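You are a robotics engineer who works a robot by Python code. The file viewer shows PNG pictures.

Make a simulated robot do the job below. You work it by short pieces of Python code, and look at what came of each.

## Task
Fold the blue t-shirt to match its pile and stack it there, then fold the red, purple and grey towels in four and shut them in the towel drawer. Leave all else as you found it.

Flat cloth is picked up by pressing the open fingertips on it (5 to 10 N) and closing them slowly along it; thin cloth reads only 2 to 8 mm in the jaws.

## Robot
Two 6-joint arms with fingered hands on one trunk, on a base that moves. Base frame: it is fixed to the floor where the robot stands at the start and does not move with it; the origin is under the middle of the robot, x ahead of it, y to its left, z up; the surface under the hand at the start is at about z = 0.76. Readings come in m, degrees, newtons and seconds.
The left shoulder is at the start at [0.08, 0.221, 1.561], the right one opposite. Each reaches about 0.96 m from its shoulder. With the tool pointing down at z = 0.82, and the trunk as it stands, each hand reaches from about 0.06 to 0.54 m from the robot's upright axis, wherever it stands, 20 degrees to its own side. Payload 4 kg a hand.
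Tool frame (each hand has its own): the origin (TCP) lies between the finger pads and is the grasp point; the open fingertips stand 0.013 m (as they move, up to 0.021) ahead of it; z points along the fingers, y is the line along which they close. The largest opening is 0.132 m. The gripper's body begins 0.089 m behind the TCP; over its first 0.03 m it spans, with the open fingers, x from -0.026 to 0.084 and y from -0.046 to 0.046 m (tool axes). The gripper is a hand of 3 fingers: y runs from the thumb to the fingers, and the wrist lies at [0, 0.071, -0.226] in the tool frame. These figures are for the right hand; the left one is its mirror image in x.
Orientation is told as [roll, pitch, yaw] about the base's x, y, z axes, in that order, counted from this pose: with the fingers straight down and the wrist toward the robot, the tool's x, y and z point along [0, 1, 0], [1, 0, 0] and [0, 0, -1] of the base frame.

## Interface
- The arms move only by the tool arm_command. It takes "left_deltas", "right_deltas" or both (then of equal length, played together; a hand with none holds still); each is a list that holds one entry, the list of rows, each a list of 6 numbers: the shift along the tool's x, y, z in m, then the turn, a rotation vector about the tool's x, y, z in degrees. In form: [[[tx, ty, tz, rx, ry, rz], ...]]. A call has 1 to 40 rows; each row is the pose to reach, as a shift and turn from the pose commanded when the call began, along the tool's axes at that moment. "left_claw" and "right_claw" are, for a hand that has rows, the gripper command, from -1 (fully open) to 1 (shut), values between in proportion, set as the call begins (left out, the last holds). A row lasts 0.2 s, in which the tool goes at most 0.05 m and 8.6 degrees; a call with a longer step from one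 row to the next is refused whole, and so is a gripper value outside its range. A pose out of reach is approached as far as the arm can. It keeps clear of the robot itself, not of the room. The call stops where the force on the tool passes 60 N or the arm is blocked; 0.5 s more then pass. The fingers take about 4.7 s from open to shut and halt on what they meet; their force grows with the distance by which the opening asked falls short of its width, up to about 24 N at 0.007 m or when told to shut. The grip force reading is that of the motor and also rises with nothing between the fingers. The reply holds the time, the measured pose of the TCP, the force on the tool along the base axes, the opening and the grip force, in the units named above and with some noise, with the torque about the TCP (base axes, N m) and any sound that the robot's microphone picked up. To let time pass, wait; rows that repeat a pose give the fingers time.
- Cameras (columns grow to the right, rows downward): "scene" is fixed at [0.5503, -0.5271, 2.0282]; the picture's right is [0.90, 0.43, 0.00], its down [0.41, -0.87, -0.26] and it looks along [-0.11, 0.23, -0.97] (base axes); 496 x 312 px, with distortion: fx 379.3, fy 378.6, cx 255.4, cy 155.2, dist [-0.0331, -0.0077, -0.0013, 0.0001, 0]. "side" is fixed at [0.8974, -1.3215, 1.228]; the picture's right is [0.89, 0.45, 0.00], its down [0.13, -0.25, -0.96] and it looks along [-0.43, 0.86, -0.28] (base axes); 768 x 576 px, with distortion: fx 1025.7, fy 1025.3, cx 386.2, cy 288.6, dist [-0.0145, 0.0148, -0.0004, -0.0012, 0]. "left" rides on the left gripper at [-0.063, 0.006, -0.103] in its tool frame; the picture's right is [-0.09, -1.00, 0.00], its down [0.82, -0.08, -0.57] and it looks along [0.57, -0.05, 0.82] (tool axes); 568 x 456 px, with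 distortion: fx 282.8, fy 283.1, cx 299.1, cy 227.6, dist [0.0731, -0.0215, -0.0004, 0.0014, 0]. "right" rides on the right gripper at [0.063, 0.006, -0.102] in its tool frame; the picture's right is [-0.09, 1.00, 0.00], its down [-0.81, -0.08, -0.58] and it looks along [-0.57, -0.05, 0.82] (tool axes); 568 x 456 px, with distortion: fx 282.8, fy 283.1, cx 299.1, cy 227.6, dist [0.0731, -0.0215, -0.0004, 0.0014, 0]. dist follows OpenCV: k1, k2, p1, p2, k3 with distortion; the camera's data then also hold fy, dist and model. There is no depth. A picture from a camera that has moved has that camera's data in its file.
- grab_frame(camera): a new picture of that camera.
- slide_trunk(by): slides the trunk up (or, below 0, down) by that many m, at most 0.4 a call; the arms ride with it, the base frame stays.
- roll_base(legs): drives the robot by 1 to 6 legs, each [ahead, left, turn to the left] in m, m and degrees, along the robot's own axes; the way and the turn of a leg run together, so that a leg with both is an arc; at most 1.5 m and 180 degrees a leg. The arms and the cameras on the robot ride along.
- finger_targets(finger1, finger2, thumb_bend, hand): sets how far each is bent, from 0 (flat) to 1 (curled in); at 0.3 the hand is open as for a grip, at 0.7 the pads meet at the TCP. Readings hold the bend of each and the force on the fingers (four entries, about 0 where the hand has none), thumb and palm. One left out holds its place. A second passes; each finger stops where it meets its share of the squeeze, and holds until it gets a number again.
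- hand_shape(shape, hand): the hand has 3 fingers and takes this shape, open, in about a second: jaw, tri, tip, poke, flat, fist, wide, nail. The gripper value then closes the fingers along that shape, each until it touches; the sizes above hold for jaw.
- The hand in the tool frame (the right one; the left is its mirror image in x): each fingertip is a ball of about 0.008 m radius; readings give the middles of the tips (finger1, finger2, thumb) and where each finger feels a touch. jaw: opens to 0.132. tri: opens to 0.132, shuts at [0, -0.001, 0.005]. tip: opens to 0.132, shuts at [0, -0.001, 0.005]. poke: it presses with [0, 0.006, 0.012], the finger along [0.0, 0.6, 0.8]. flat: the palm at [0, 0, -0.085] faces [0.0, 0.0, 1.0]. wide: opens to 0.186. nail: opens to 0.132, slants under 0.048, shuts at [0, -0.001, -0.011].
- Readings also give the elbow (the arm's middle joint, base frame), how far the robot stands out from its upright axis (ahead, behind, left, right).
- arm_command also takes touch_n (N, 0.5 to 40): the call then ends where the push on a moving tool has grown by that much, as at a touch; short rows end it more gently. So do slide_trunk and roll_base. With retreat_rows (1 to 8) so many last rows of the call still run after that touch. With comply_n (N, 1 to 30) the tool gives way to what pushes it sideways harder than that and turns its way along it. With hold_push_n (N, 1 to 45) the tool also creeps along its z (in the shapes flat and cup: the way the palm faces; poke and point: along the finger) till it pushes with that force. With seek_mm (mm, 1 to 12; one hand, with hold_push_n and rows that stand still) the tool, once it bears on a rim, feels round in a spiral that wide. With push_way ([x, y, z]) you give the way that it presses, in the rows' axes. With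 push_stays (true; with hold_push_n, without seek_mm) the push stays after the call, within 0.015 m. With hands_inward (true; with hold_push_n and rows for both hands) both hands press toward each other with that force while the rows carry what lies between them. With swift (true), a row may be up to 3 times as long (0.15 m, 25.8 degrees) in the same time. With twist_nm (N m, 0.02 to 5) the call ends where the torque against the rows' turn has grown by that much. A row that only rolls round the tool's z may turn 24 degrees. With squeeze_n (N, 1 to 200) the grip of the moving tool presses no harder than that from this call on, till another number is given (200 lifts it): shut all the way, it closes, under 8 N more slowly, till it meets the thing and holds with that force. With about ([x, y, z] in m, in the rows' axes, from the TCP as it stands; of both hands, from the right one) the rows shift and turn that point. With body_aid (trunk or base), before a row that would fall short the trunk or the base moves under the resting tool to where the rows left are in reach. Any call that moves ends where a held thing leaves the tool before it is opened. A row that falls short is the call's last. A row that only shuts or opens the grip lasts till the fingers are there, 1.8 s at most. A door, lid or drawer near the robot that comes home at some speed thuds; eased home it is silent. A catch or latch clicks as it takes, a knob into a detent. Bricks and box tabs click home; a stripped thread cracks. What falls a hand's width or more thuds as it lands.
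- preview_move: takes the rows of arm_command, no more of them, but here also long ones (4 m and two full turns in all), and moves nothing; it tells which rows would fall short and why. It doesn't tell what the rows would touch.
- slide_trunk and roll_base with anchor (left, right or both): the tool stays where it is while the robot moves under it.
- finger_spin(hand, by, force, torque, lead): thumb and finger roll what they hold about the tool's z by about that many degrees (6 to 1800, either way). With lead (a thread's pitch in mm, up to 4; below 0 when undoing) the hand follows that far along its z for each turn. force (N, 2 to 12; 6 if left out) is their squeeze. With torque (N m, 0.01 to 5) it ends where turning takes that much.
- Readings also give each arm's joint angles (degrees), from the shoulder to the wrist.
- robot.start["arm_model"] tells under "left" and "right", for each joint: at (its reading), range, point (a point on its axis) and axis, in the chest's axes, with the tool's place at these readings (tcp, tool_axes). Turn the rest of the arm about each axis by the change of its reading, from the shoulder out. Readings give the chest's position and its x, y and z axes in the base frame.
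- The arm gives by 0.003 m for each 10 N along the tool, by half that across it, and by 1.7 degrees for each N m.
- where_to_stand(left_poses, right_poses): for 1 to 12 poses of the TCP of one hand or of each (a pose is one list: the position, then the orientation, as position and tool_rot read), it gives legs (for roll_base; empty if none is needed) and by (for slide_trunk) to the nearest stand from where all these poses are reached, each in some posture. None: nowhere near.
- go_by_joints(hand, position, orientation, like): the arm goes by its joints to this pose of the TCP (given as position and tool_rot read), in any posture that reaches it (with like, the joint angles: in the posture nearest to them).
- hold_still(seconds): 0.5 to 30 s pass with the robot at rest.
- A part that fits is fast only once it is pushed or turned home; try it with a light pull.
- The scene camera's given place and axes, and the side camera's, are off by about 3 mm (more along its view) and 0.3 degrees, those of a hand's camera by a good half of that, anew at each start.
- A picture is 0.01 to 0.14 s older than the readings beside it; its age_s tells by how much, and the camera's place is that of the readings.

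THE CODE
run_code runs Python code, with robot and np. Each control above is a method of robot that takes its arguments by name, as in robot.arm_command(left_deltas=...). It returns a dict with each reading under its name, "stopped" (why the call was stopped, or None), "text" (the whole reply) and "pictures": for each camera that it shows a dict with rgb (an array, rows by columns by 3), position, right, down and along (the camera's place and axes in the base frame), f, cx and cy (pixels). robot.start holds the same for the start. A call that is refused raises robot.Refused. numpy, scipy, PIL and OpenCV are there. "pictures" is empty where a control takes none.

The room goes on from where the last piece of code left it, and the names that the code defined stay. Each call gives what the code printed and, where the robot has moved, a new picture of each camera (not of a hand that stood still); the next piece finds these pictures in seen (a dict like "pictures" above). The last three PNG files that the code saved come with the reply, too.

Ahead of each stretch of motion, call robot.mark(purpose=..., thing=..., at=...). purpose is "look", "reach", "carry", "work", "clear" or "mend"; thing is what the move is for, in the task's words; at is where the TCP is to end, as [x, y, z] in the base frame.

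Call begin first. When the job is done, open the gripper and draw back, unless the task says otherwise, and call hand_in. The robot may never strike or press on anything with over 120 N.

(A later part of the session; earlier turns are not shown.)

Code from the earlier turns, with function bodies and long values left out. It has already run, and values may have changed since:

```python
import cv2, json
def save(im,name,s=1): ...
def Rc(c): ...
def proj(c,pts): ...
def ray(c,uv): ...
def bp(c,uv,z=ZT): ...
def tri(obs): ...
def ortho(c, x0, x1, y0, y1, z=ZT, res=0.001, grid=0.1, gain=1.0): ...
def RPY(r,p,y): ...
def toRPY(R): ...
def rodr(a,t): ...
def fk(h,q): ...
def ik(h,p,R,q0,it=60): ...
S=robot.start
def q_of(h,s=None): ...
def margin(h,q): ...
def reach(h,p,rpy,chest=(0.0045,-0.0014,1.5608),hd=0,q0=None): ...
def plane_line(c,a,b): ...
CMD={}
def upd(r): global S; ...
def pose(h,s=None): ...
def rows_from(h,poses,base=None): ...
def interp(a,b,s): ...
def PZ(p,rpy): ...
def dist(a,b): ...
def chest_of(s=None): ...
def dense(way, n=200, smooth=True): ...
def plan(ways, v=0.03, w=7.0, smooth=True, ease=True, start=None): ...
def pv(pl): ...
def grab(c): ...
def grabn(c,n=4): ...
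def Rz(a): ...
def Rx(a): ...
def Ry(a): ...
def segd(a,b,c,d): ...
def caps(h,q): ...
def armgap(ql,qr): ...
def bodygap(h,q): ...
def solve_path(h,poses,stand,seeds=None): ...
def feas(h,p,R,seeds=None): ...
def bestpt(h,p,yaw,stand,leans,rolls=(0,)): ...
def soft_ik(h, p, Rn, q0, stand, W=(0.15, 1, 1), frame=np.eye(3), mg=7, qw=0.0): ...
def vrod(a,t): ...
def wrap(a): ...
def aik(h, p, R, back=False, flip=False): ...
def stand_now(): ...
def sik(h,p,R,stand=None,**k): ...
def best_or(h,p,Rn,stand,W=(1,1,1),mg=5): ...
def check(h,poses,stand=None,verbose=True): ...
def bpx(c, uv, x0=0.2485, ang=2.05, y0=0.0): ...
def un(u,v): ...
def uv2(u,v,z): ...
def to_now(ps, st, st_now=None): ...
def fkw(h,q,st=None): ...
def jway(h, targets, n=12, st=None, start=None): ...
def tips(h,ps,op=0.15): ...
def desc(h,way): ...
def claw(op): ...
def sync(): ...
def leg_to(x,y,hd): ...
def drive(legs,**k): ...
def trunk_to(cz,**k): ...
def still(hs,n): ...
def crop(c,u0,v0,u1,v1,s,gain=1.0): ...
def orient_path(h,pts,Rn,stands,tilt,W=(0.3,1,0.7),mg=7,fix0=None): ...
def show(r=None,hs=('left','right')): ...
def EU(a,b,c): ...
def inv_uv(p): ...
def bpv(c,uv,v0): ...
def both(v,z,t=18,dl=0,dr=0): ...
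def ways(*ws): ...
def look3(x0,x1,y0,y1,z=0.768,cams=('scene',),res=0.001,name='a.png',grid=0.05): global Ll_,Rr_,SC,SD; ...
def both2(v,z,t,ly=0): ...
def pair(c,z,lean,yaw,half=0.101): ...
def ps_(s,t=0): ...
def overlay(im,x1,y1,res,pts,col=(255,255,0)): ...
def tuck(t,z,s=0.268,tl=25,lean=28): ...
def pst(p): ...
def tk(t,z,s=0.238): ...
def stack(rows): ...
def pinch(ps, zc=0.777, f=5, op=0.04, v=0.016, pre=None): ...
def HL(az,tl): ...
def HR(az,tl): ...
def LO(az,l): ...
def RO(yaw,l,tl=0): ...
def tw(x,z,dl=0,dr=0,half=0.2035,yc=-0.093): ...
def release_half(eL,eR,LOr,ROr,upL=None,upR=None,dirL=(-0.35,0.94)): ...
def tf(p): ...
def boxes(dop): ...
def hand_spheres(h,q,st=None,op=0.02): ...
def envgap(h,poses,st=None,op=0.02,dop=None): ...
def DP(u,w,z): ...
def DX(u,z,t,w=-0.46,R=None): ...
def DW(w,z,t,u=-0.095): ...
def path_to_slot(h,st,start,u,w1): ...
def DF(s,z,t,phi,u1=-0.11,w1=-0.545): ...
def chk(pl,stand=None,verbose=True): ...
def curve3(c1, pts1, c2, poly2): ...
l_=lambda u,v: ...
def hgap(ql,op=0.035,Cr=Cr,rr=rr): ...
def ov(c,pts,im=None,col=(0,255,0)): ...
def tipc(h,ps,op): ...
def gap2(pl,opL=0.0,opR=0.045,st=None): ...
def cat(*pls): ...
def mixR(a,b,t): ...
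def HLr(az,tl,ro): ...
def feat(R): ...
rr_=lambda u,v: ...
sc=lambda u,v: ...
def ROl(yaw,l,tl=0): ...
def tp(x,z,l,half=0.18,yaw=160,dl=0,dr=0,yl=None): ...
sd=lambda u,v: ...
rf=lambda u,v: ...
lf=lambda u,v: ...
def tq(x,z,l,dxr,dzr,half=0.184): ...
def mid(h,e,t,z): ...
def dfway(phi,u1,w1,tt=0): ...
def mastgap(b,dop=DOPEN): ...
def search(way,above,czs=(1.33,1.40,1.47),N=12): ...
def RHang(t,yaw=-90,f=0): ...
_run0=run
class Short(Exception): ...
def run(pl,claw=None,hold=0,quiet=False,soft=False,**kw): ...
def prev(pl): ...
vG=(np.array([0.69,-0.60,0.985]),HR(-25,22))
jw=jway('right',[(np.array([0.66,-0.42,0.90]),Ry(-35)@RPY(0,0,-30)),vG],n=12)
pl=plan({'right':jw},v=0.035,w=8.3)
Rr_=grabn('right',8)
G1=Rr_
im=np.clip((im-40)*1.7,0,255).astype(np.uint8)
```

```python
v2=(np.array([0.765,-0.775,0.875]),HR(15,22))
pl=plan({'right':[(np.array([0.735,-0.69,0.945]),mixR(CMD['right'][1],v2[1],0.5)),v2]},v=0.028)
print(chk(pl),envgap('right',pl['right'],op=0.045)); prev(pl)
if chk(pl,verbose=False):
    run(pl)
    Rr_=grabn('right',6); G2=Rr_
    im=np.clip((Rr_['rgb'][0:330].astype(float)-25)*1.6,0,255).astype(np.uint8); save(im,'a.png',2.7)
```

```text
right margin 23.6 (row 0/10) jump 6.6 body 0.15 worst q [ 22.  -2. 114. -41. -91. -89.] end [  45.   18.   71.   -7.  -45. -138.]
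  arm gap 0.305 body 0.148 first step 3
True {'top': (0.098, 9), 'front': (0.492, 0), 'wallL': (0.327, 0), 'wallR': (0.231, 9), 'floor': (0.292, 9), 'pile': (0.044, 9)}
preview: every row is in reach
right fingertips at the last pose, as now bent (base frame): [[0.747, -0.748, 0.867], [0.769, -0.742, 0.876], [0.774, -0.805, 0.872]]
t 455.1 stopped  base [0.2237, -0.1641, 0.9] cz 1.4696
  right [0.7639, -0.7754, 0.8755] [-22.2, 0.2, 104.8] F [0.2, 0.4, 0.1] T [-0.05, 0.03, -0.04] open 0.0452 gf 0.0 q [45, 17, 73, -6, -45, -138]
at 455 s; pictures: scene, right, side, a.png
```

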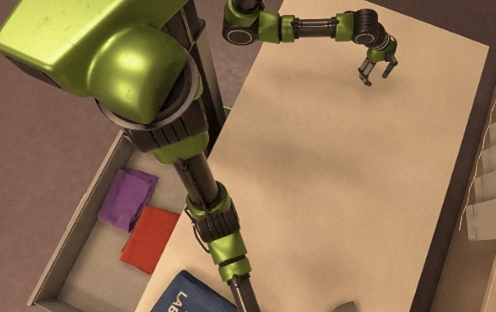

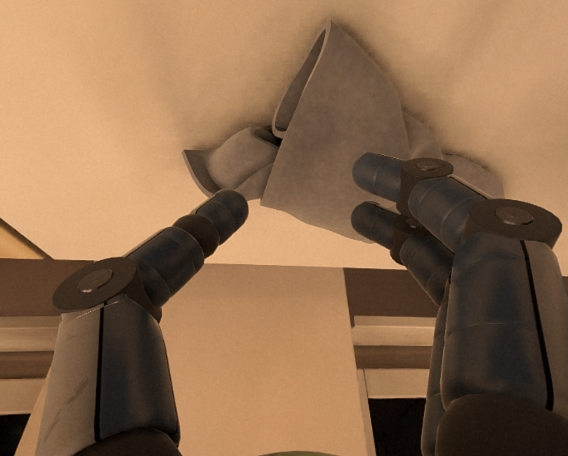

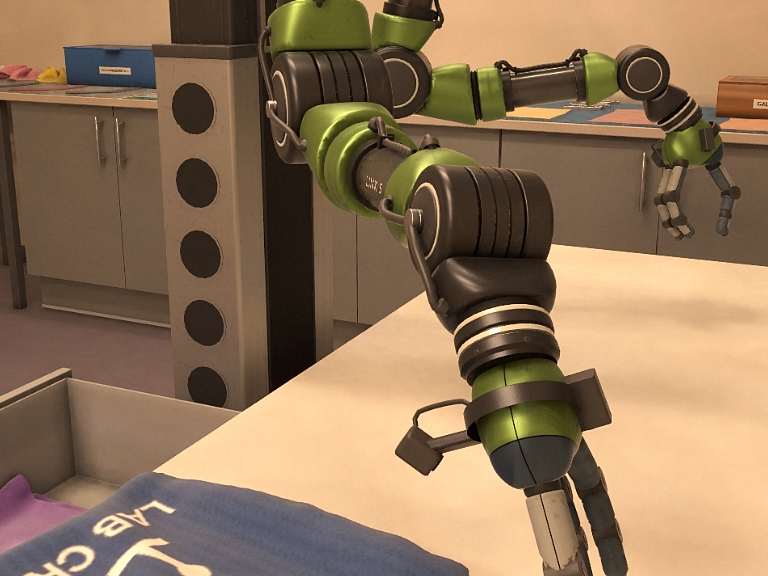

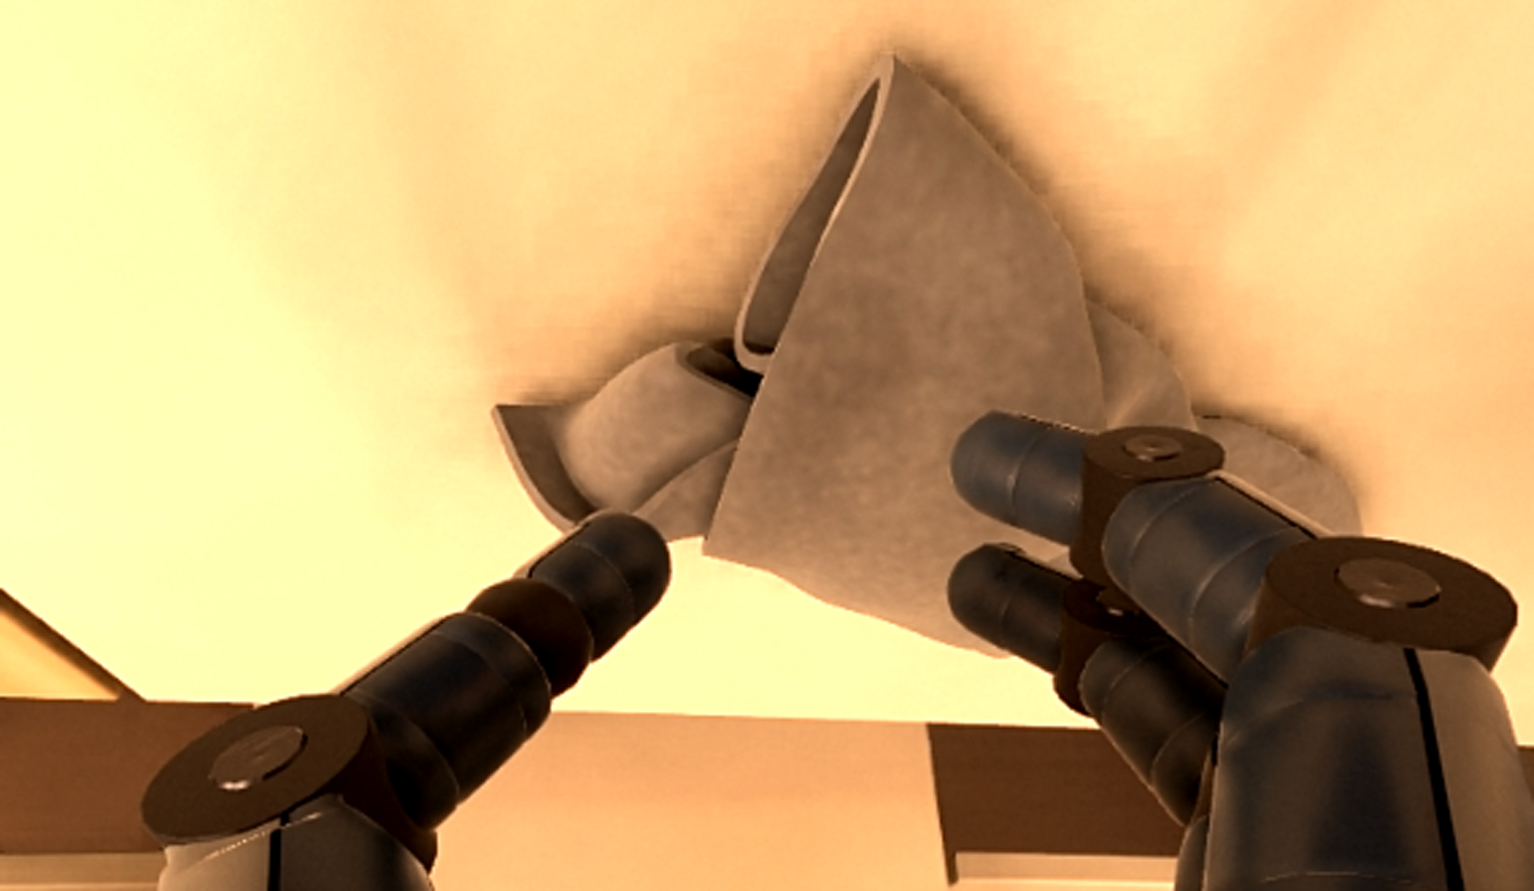

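```python
g1=lambda u,v:(175+u/6-0.42,95+v/6-0.42); g2=lambda u,v:(u/2.7-0.31,v/2.7-0.31)
print('loop tip',tri([(G1,g1(108,183)),(G2,g2(890,57))]))
print('top edge'); E=curve3(G1,[g1(120,250),g1(160,335),g1(200,425),g1(235,510),g1(262,562)],G2,[g2(890,57),g2(880,120),g2(850,190),g2(810,270),g2(775,355),g2(740,450),g2(705,550)])
print('bottom corner',tri([(G1,g1(172,625)),(G2,g2(496,406))]))
print('2nd loop',tri([(G1,g1(215,505)),(G2,g2(685,350))]),tri([(G1,g1(215,505)),(G2,g2(742,350))]))
v=ray(G2,g2(704,553))[0]; p=np.array(G2['position'])
for z in (0.77,0.78,0.79,0.80,0.81,0.82):
    x=p+v*(z-p[2])/v[2]; print(z,x.round(3),(np.array(proj(G1,x)[0])-[175,95])*6)
print('far edge'); E2=curve3(G2,[g2(770,572),g2(850,610),g2(930,640),g2(1005,657)],G1,[g1(380,660),g1(440,670),g1(580,672),g1(780,655),g1(900,632),g1(985,625),g1(1080,545)])
```

```text
loop tip (array([ 0.7347, -0.7601,  0.771 ]), [0.00010697136498424671, 0.00010697136498434649])
top edge
(194.58, 136.24666666666667) [ 0.7413 -0.7616  0.7824] [0. 0.]
(201.24666666666667, 150.41333333333336) [ 0.7572 -0.7668  0.7876] [0.0001 0.0001]
(207.91333333333336, 165.41333333333333) [ 0.7753 -0.773   0.7937] [0. 0.]
(213.74666666666667, 179.58) [ 0.7919 -0.7782  0.8018] [0.0001 0.0001]
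(218.24666666666667, 188.2466666666667) [ 0.8038 -0.7812  0.8061] [0.0001 0.0001]
bottom corner (array([ 0.8386, -0.8508,  0.77  ]), [0.0005176904014999023, 0.000517690401499606])
2nd loop (array([ 0.8013, -0.7973,  0.7823]), [0.0012452292433303455, 0.0012452292433301616]) (array([ 0.7894, -0.7838,  0.7965]), [0.002489108088751586, 0.002489108088751815])
0.77 [ 0.9   -0.787  0.77 ] [507.6096 661.5158]
0.78 [ 0.887 -0.787  0.78 ] [475.2962 666.5736]
0.79 [ 0.873 -0.788  0.79 ] [440.7345 671.9733]
0.8 [ 0.86  -0.788  0.8  ] [403.6751 677.7521]
0.81 [ 0.847 -0.789  0.81 ] [363.8293 683.9526]
0.82 [ 0.834 -0.789  0.82 ] [320.8614 690.6246]
far edge
(284.87518518518516, 211.54185185185185) [ 0.8606 -0.7674  0.8051] [0. 0.]
(314.5048148148148, 225.61592592592592) [ 0.8778 -0.738   0.8057] [0. 0.]
(344.1344444444444, 236.727037037037) [ 0.8987 -0.7028  0.8024] [0.0001 0.0001]
(371.91222222222217, 243.0233333333333) [ 0.8438 -0.703   0.8407] [0. 0.]
at 455 s; pictures: none, as the robot has not moved
```

```python
G2=grabn('right',12)
im=G2['rgb'][110:250,170:340].astype(float); im=np.clip((im-45)*2.0,0,255).astype(np.uint8)
save(cv2.resize(im,None,fx=8,fy=8,interpolation=cv2.INTER_LANCZOS4),'a.png')
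s0=stand_now()
for p in ([0.765,-0.76,0.785],[0.80,-0.772,0.805],[0.825,-0.775,0.81]):
  for cz in (1.47,1.40,1.33):
    s_=(s0[0],s0[1],s0[2],cz)
    print(p,cz,[(yaw,l,int(sik('right',p,HR(yaw-90,l),s_)[1][0])) for yaw in (70,100,130) for l in (10,25,40)])
```

```text
[0.765, -0.76, 0.785] 1.47 [(70, 10, 13), (70, 25, 29), (70, 40, 33), (100, 10, 23), (100, 25, 30), (100, 40, 24), (130, 10, 0), (130, 25, 8), (130, 40, -10)]
[0.765, -0.76, 0.785] 1.4 [(70, 10, 36), (70, 25, 48), (70, 40, 52), (100, 10, 43), (100, 25, 43), (100, 40, 33), (130, 10, 1), (130, 25, -5), (130, 40, 9)]
[0.765, -0.76, 0.785] 1.33 [(70, 10, 35), (70, 25, 47), (70, 40, 59), (100, 10, 41), (100, 25, 40), (100, 40, 36), (130, 10, 2), (130, 25, -3), (130, 40, -4)]
[0.8, -0.772, 0.805] 1.47 [(70, 10, -5), (70, 25, 23), (70, 40, 29), (100, 10, 15), (100, 25, 25), (100, 40, 25), (130, 10, 2), (130, 25, 8), (130, 40, -13)]
[0.8, -0.772, 0.805] 1.4 [(70, 10, 29), (70, 25, 43), (70, 40, 48), (100, 10, 36), (100, 25, 44), (100, 40, 38), (130, 10, 3), (130, 25, -7), (130, 40, 6)]
[0.8, -0.772, 0.805] 1.33 [(70, 10, 35), (70, 25, 46), (70, 40, 59), (100, 10, 42), (100, 25, 42), (100, 40, 39), (130, 10, 4), (130, 25, -1), (130, 40, -6)]
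[0.825, -0.775, 0.81] 1.47 [(70, 10, -14), (70, 25, 15), (70, 40, 24), (100, 10, 1), (100, 25, 18), (100, 40, 19), (130, 10, 0), (130, 25, -10), (130, 40, -16)]
[0.825, -0.775, 0.81] 1.4 [(70, 10, 20), (70, 25, 37), (70, 40, 44), (100, 10, 30), (100, 25, 39), (100, 40, 40), (130, 10, 5), (130, 25, -6), (130, 40, 7)]
[0.825, -0.775, 0.81] 1.33 [(70, 10, 36), (70, 25, 46), (70, 40, 57), (100, 10, 44), (100, 25, 44), (100, 40, 42), (130, 10, 5), (130, 25, 0), (130, 40, -7)]
at 455 s; pictures: a.png
```

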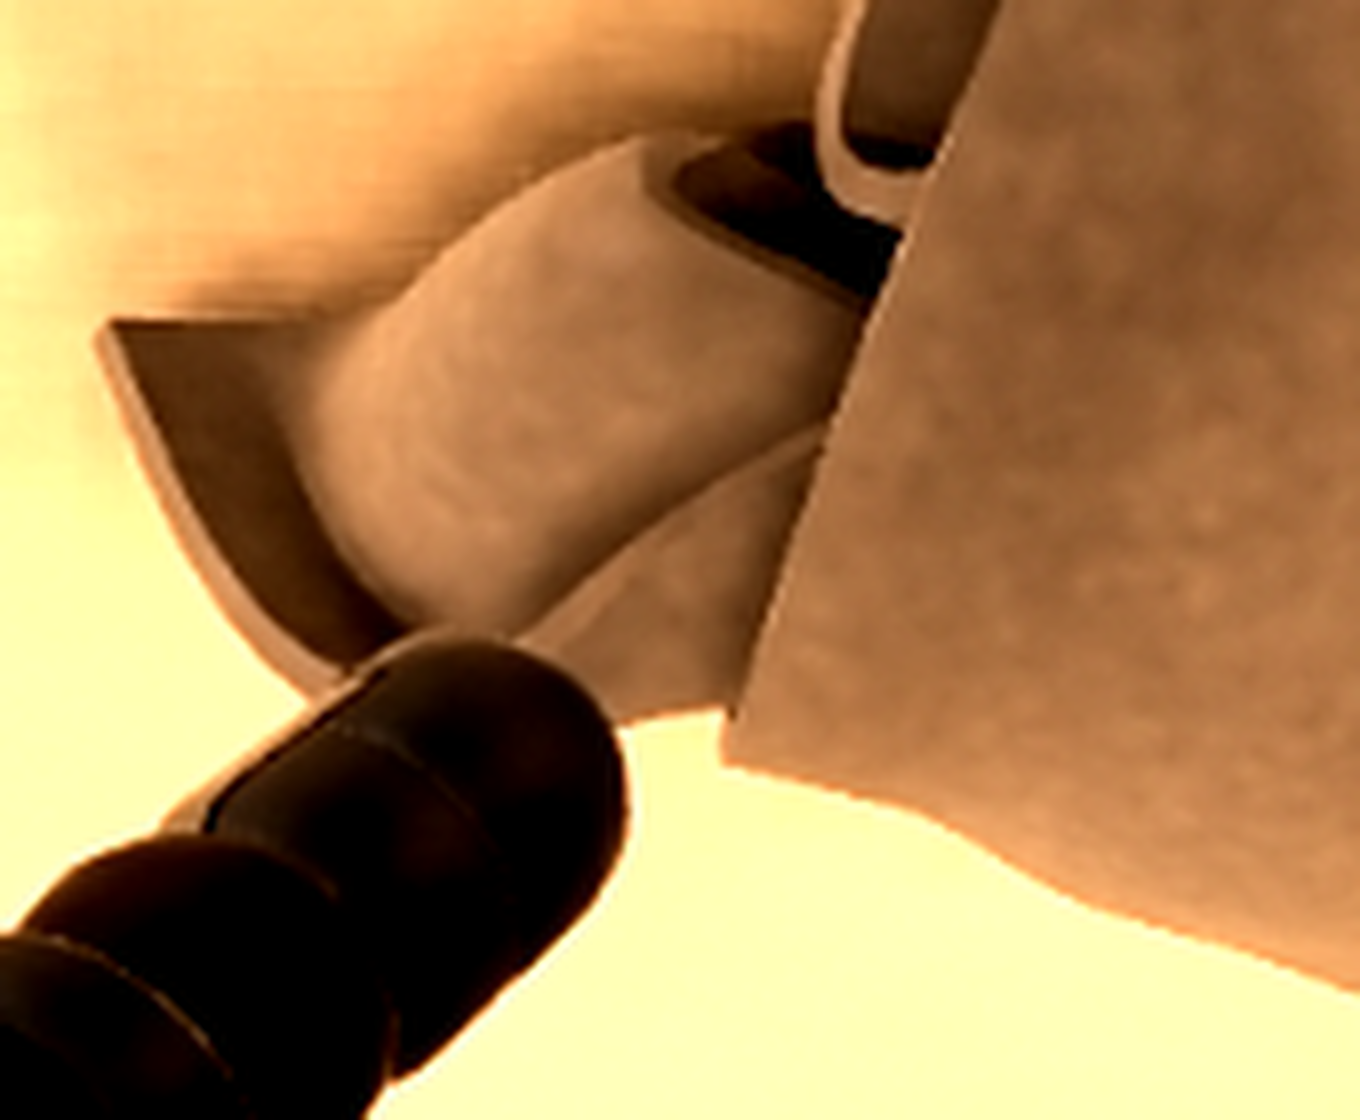

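```python
RG=HR(-18,2); gG=np.array([0.766,-0.757,0.781])
s_=(s0[0],s0[1],s0[2],1.41)
print(sik('right',gG,RG,s_),envgap('right',[(gG,RG)],s_,op=0.045))
pre=(gG+[0,0,0.085],RG); print(sik('right',*pre))
T=tipc('right',(gG,RG),0.045); print(T.round(3))
T2=T.copy(); T2[:2,2]=0.788; T2[2,2]=0.765
save(crop(ov(G2,T2),150,0,450,260,4,1.5),'a.png')
print('pile edge',tri([(G1,(131,123)),(G1,(131,123))])[0] if 0 else bp(G1,[(131,123),(143,105),(163,42),(143,60)],0.81).round(3))
```

```text
(array([[ 33.7312,  32.0864,  45.9251, -40.9182, -69.9276, -92.3709]]), array([23.8065])) {'top': (0.008, 0), 'front': (0.633, 0), 'wallL': (0.377, 0), 'wallR': (0.181, 0), 'floor': (0.209, 0), 'pile': (0.007, 0)}
(array([[ 33.7312,  30.3998,  53.157 , -39.7541, -74.1564, -96.143 ]]), array([31.0383]))
[[ 0.764 -0.724  0.776]
 [ 0.787 -0.732  0.776]
 [ 0.756 -0.787  0.777]]
pile edge [[ 0.686 -0.781  0.81 ]
 [ 0.679 -0.754  0.81 ]
 [ 0.653 -0.693  0.81 ]
 [ 0.654 -0.718  0.81 ]]
at 455 s; pictures: a.png
```

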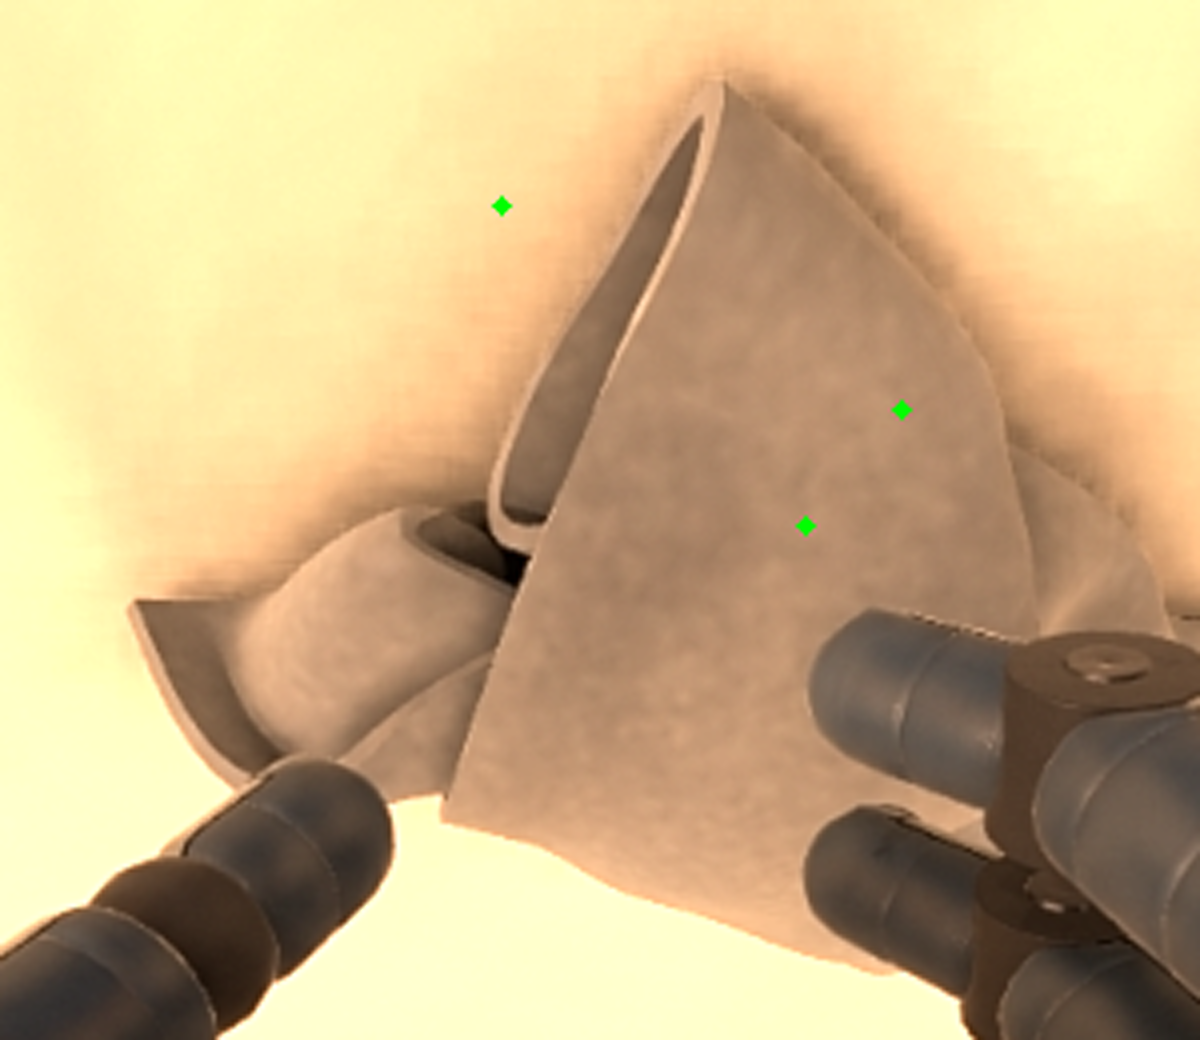

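```python
RG=Rz(-14)@Ry(-4)@Rx(14)@RPY(0,0,90); gG=np.array([0.762,-0.759,0.7865])
print(tipc('right',(gG,RG),0.04).round(4))
pre=(gG+[0,-0.003,0.075],RG)
pl=plan({'right':[pre]},v=0.025); ok=chk(pl)
print(sik('right',gG,RG,s_),envgap('right',[(gG,RG)],s_,op=0.04))
if ok:
    robot.mark(purpose='reach',thing='grey towel',at=gG.tolist())
    run(pl,claw={'right':claw(0.04)},quiet=True)
    trunk_to(1.41)
    pl=plan({'right':[(gG,RG)]},v=0.008,ease=False)
    if chk(pl):
        r=run(pl)
        Rr_=grabn('right',2); im1=crop(Rr_,150,0,480,320,2.2,1.6)
        r=run(still(['right'],8),claw={'right':1})
        Rr_=grabn('right',2); save(np.hstack([im1,crop(Rr_,150,0,480,320,2.2,1.6)]),'a.png')
```

```text
[[ 0.7571 -0.7285  0.7876]
 [ 0.7804 -0.7343  0.7893]
 [ 0.7562 -0.7855  0.7756]]
right margin 29.1 (row 6/7) jump 6.1 body 0.28 worst q [  40.   32.   51.  -23.  -70. -109.] end [  40.   32.   51.  -23.  -70. -109.]
  arm gap 0.311 body 0.279 first step 4
(array([[  40.0412,   32.6009,   47.7394,  -23.7517,  -67.189 , -107.4818]]), array([25.6207])) {'top': (0.008, 0), 'front': (0.623, 0), 'wallL': (0.39, 0), 'wallR': (0.168, 0), 'floor': (0.208, 0), 'pile': (0.008, 0)}
right margin 25.8 (row 2/3) jump 1.4 body 0.35 worst q [  40.   32.   48.  -24.  -67. -108.] end [  40.   32.   48.  -24.  -67. -108.]
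  arm gap 0.311 body 0.352 first step 3
t 459.3 stopped  base [0.2237, -0.1641, 0.9] cz 1.4101
  right [0.7618, -0.759, 0.7865] [-4.2, -13.9, 76.8] F [0.1, 0.0, 1.0] T [0.01, 0.0, 0.02] open 0.0394 gf 0.1 q [40, 32, 50, -24, -68, -108]
t 463.0 stopped  base [0.2237, -0.1641, 0.9] cz 1.41
  right [0.7616, -0.7587, 0.7861] [-4.1, -13.9, 76.8] F [0.2, 0.1, 0.8] T [0.0, 0.04, 0.01] open 0.0 gf 23.7 q [40, 32, 50, -24, -68, -108]
at 463 s; pictures: scene, right, left, side, a.png
```

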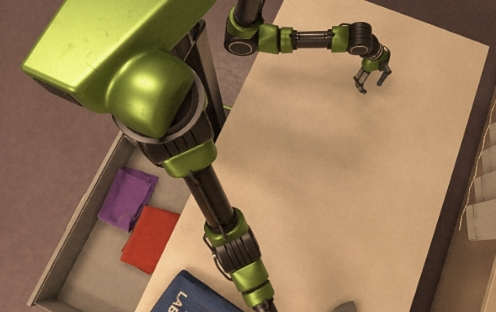

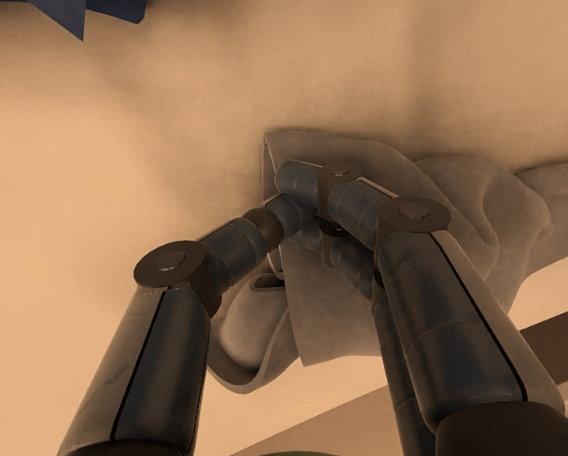

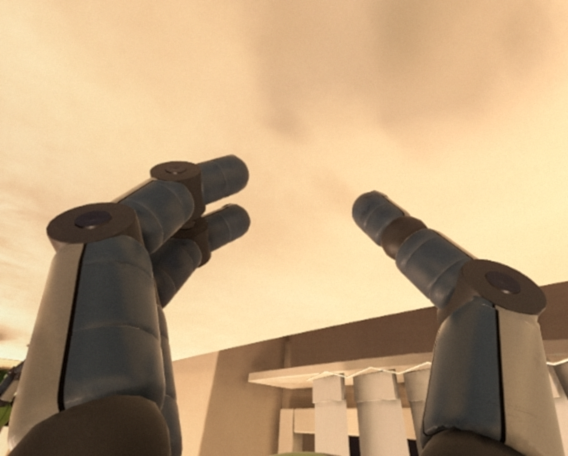

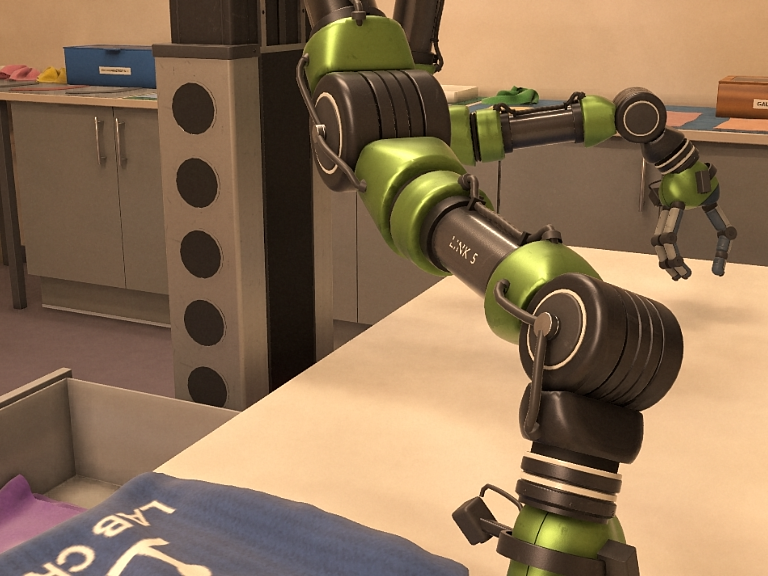

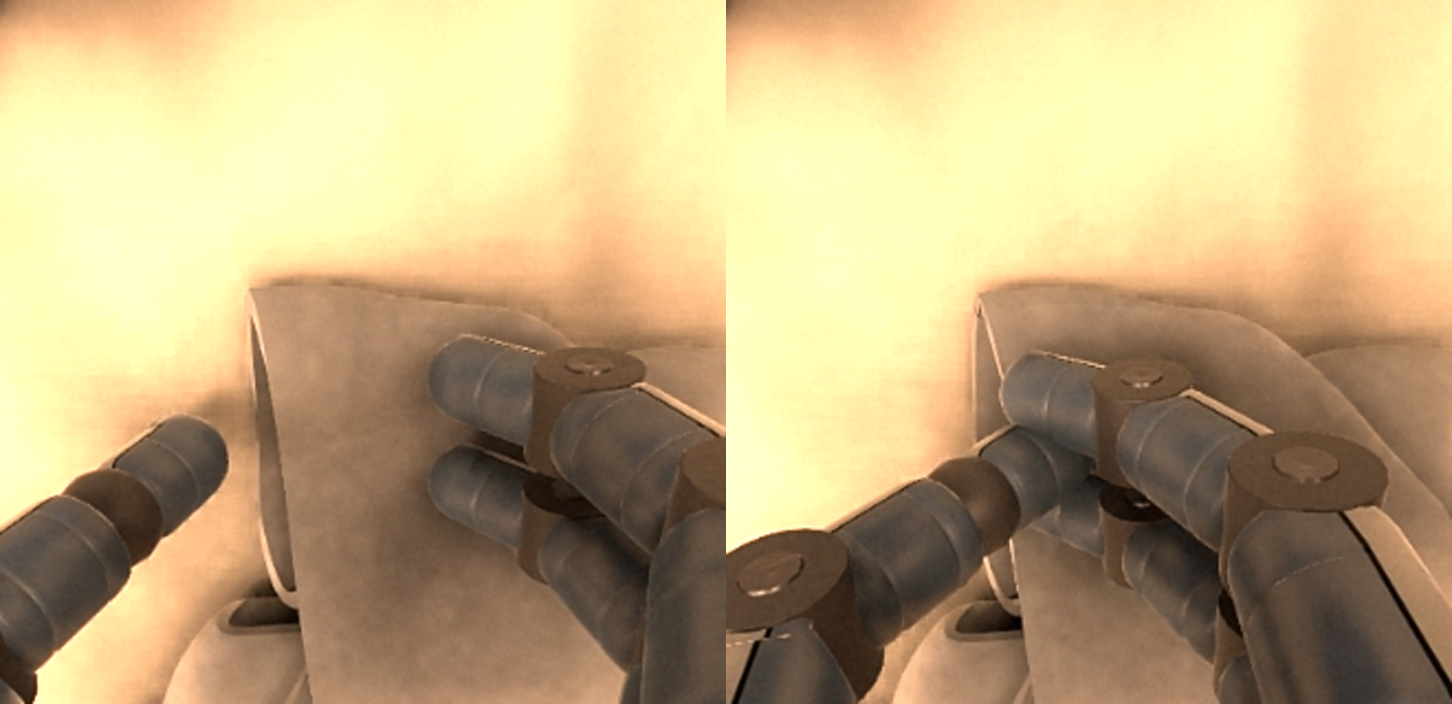

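```python
RG2=Rz(-14)@Ry(-2)@Rx(4)@RPY(0,0,90); gG2=np.array([0.765,-0.749,0.779])
robot.mark(purpose='mend',thing='grey towel',at=gG2.tolist())
p0=CMD['right'][0]; up=np.array([0.7635,-0.754,0.797])
rows=[(p0+(up-p0)*t,mixR(RG,RG2,min(1,t*0.6))) for t in (0.3,0.7,1.0)]+[(up+(gG2-up)*t*np.array([1,1,0.0]),mixR(RG,RG2,0.6+0.4*t)) for t in (0.35,0.7,1.0)]+[(np.array([gG2[0],gG2[1],z]),RG2) for z in (0.794,0.788,0.782,0.779)]
pl={'right':rows}
if chk(pl):
    run(pl,claw={'right':claw(0.04)},quiet=True)
    r=run(still(['right'],4),hold_push_n=6,quiet=True)
    if r['right_force'][2]<3.5: r=run(still(['right'],3),hold_push_n=6,quiet=True)
    show(r,['right']); Rr_=grabn('right',2); im1=crop(Rr_,150,0,480,320,2.2,1.6)
    r=run(still(['right'],8),claw={'right':1},hold_push_n=6)
    Rr_=grabn('right',2); save(np.hstack([im1,crop(Rr_,150,0,480,320,2.2,1.6)]),'a.png')
```

```text
right margin 26.7 (row 9/10) jump 2.6 body 0.34 worst q [ 35.  31.  49. -36. -68. -99.] end [ 35.  31.  49. -36. -68. -99.]
  arm gap 0.311 body 0.337 first step 2
t 466.7 stopped  base [0.2237, -0.1641, 0.9] cz 1.4101
  right [0.7651, -0.7489, 0.7789] [-2.1, -4.2, 76.0] F [-0.4, -1.5, 4.8] T [0.29, -0.14, 0.01] open 0.0417 gf 0.0 q [35, 30, 50, -35, -69, -100]
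t 470.9 stopped  base [0.2237, -0.1641, 0.9] cz 1.4101
  right [0.7657, -0.7487, 0.7799] [-2.1, -4.1, 76.1] F [-0.3, -0.3, 6.2] T [0.25, -0.05, 0.02] open 0.0 gf 24.3 q [35, 30, 50, -35, -69, -100]
at 471 s; pictures: scene, right, side, a.png
```

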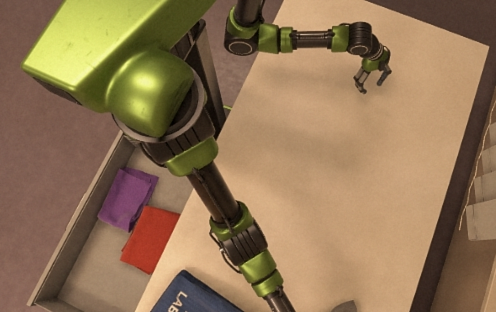

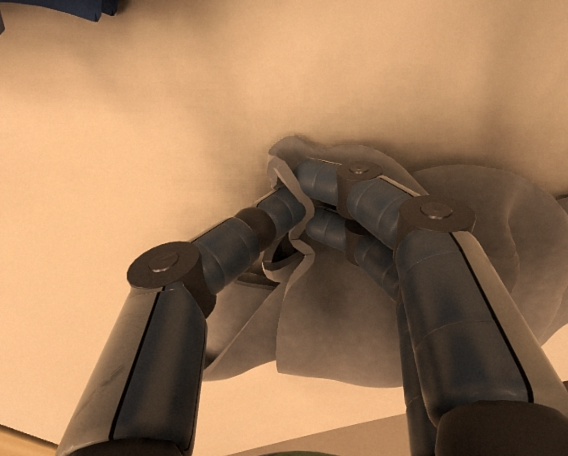

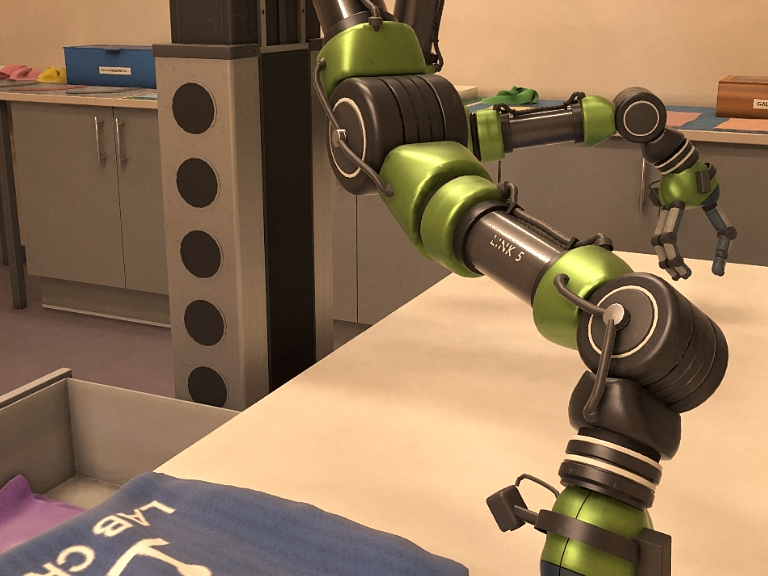

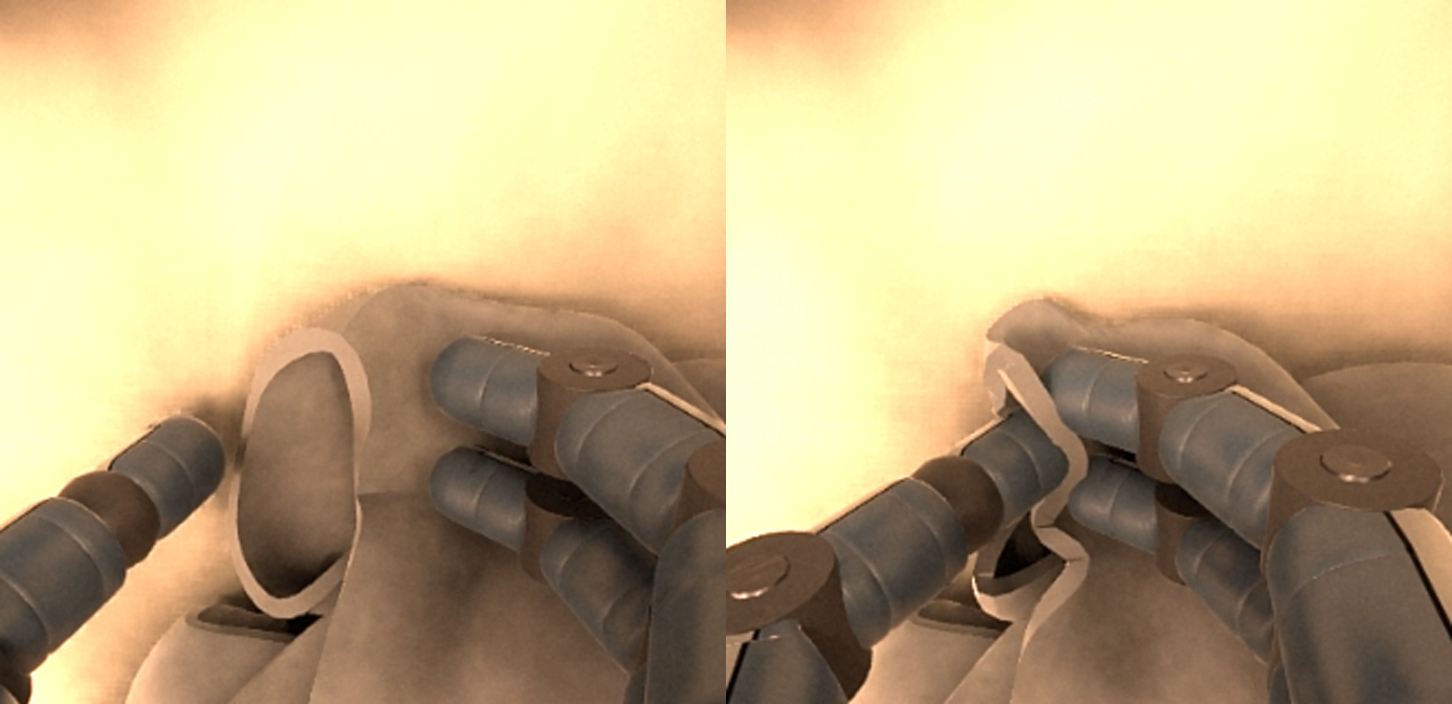

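```python
s_=stand_now(); s_=(s_[0],s_[1],s_[2],1.583); dz=np.array([0,0,1.583-S['chest position'][2]])
start={h:(CMD[h][0]+dz,CMD[h][1]) for h in CMD}
pRg=np.array([0.72,-0.24,1.19]); RRg=RO(150,22)
pLg=np.array([0.62,0.04,1.0]); RLg=HL(-62,45)
W=ways({'right':(np.array([0.795,-0.66,1.07]),mixR(start['right'][1],RRg,0.3)),'left':(start['left'][0]*0.7+pLg*0.3,mixR(start['left'][1],RLg,0.3))},
       {'right':(np.array([0.78,-0.45,1.165]),mixR(start['right'][1],RRg,0.68)),'left':(start['left'][0]*0.3+pLg*0.7,mixR(start['left'][1],RLg,0.7))},
       {'right':(pRg,RRg),'left':(pLg,RLg)})
pl=plan(W,v=0.028,start=start); ok=chk(pl,stand=s_); print(ok,len(pl['right']))
q,m=sik('right',np.array([p for p,R in pl['right']]),np.array([R for p,R in pl['right']]),s_); print(m.round(0))
```

```text
right margin 18.9 (row 21/23) jump 8.1 body 0.13 worst q [ -31.   -2.  128.  -45.  -84. -126.] end [ -33.   -3.  128.  -46.  -84. -125.]
left margin -7.7 (row 19/23) jump 358.3 body 0.01 worst q [ 25. -27. 112.  43. -45. 180.] end [ 26. -27. 111.  48. -45. 176.]
  arm gap 0.238 body 0.010 first step 0
False 23
[30. 38. 42. 40. 38. 37. 37. 36. 36. 35. 34. 33. 30. 28. 26. 24. 23. 21.
 20. 19. 19. 19. 19.]
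at 471 s; pictures: none, as the robot has not moved
```

```python
pLg=np.array([0.655,0.03,1.0]); RLg=HL(-45,40)
W['left']=[(start['left'][0]*(1-t)+pLg*t,mixR(start['left'][1],RLg,t)) for t in (0.3,0.7,1.0)]
pl=plan(W,v=0.028,start=start); ok=chk(pl,stand=s_)
if ok:
    robot.mark(purpose='carry',thing='grey towel',at=pRg.tolist())
    trunk_to(1.583); show()
    pl=plan(W,v=0.028); prev(pl)
    Rr_=grab('right'); SD=grab('side'); save(np.hstack([cv2.resize(SD['rgb'],(608,456)),Rr_['rgb']]),'a.png',1.3)
```

```text
right margin 18.9 (row 21/23) jump 8.1 body 0.13 worst q [ -31.   -2.  128.  -45.  -84. -126.] end [ -33.   -3.  128.  -46.  -84. -125.]
left margin 25.3 (row 0/23) jump 1.3 body 0.04 worst q [  19.  -18.  116.   -2.  -55. -147.] end [   6.  -27.  114.   -1.  -32. -126.]
  arm gap 0.179 body 0.043 first step 0
t 473.5 stopped  base [0.2237, -0.1641, 0.9] cz 1.5826
  left [0.6604, 0.1461, 1.0156] [20.1, -0.2, -134.8] F [1.1, -0.6, 0.1] T [0.09, 0.13, -0.04] open 0.0449 gf 0.0 q [20, -18, 116, -2, -55, -148]
  right [0.7649, -0.7491, 0.9496] [-2.0, -4.1, 76.0] F [-0.1, -0.4, -0.1] T [0.08, -0.03, 0.01] open 0.0 gf 23.7 q [35, 30, 50, -36, -69, -99]
preview: every row is in reach
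left fingertips at the last pose, as now bent (base frame): [[0.628, 0.013, 0.989], [0.642, 0.001, 1.005], [0.679, 0.052, 0.998]]
right fingertips at the last pose, as now bent (base frame): [[0.712, -0.247, 1.182], [0.721, -0.224, 1.186], [0.725, -0.241, 1.189]]
at 474 s; pictures: scene, right, left, side, a.png
```

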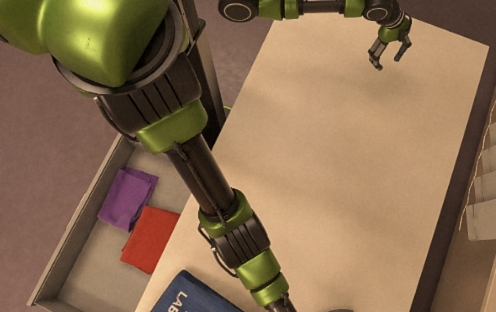

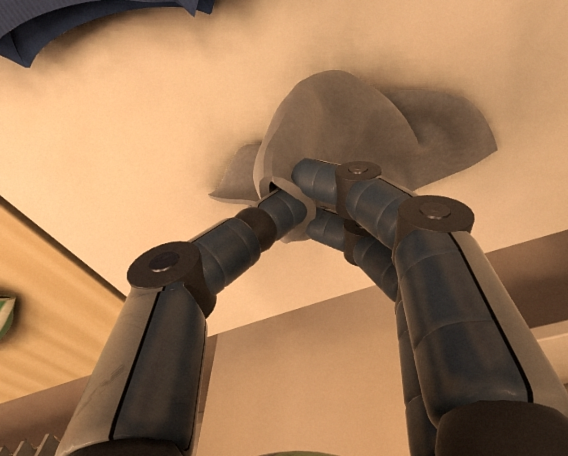

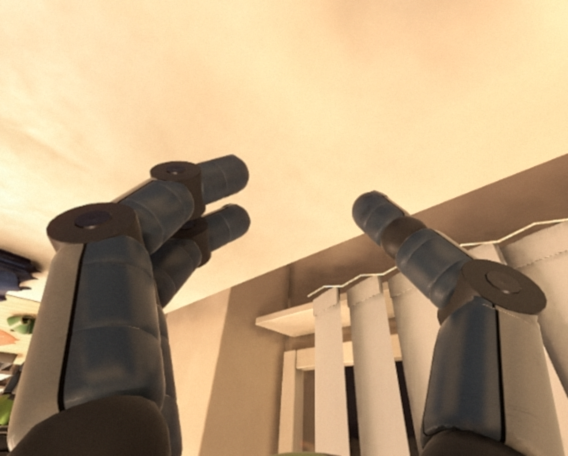

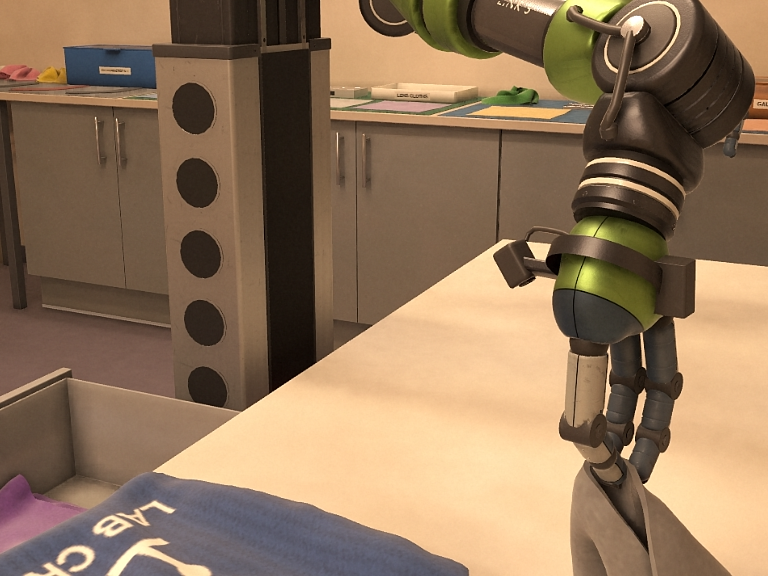

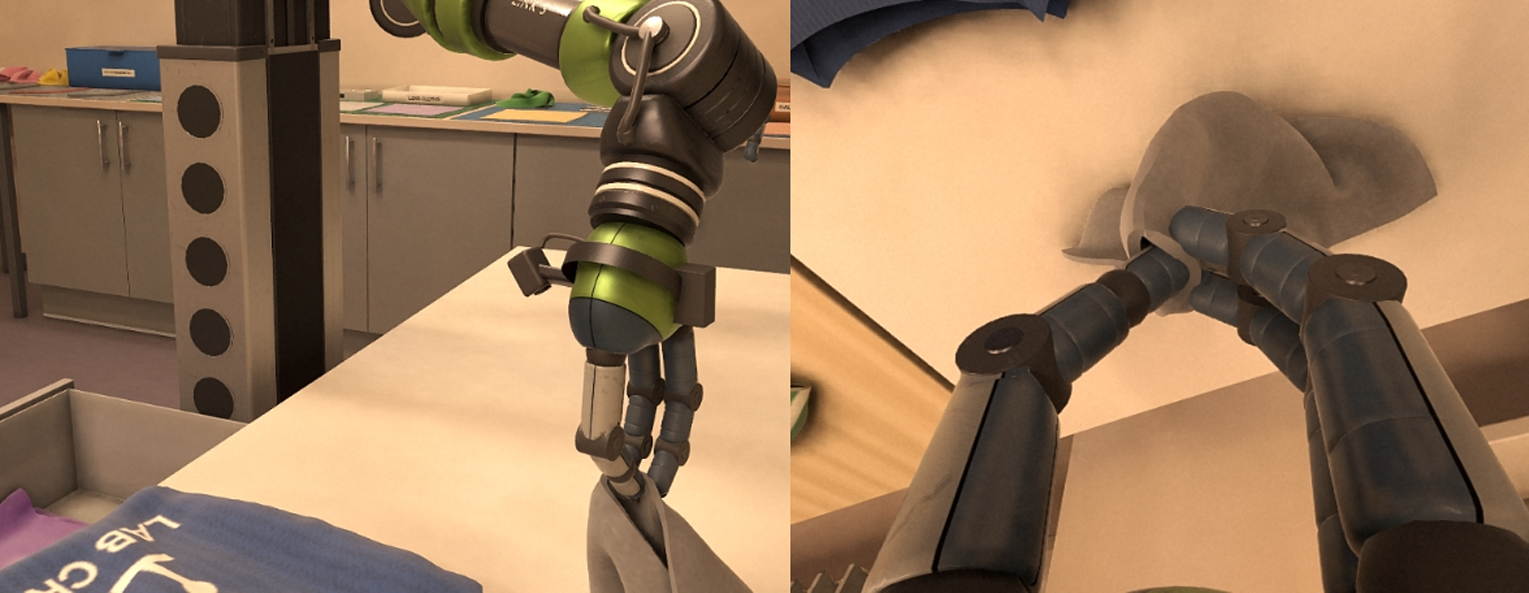

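```python
run(pl,hold=2)
SC=grabn('scene',3); SD=grabn('side',1); Rr_=grab('right'); Ll_=grab('left')
save(stack([[crop(SD,568,20,768,460,2.5,1.4),crop(SC,310,110,430,240,6,1.4)]]),'a.png')
```

```text
t 479.8 stopped  base [0.2237, -0.1641, 0.9] cz 1.5826
  right [0.7207, -0.2392, 1.1908] [-11.2, 19.0, 147.9] F [0.3, -0.2, -0.6] T [0.05, 0.04, -0.02] open 0.0 gf 23.8 q [-34, -2, 128, -46, -85, -125]
  left [0.6546, 0.0314, 1.0006] [39.8, 0.0, -134.8] F [1.3, -1.3, 1.1] T [0.19, 0.26, 0.01] open 0.0449 gf 0.0 q [7, -28, 114, -1, -32, -127]
at 480 s; pictures: scene, right, left, side, a.png
```

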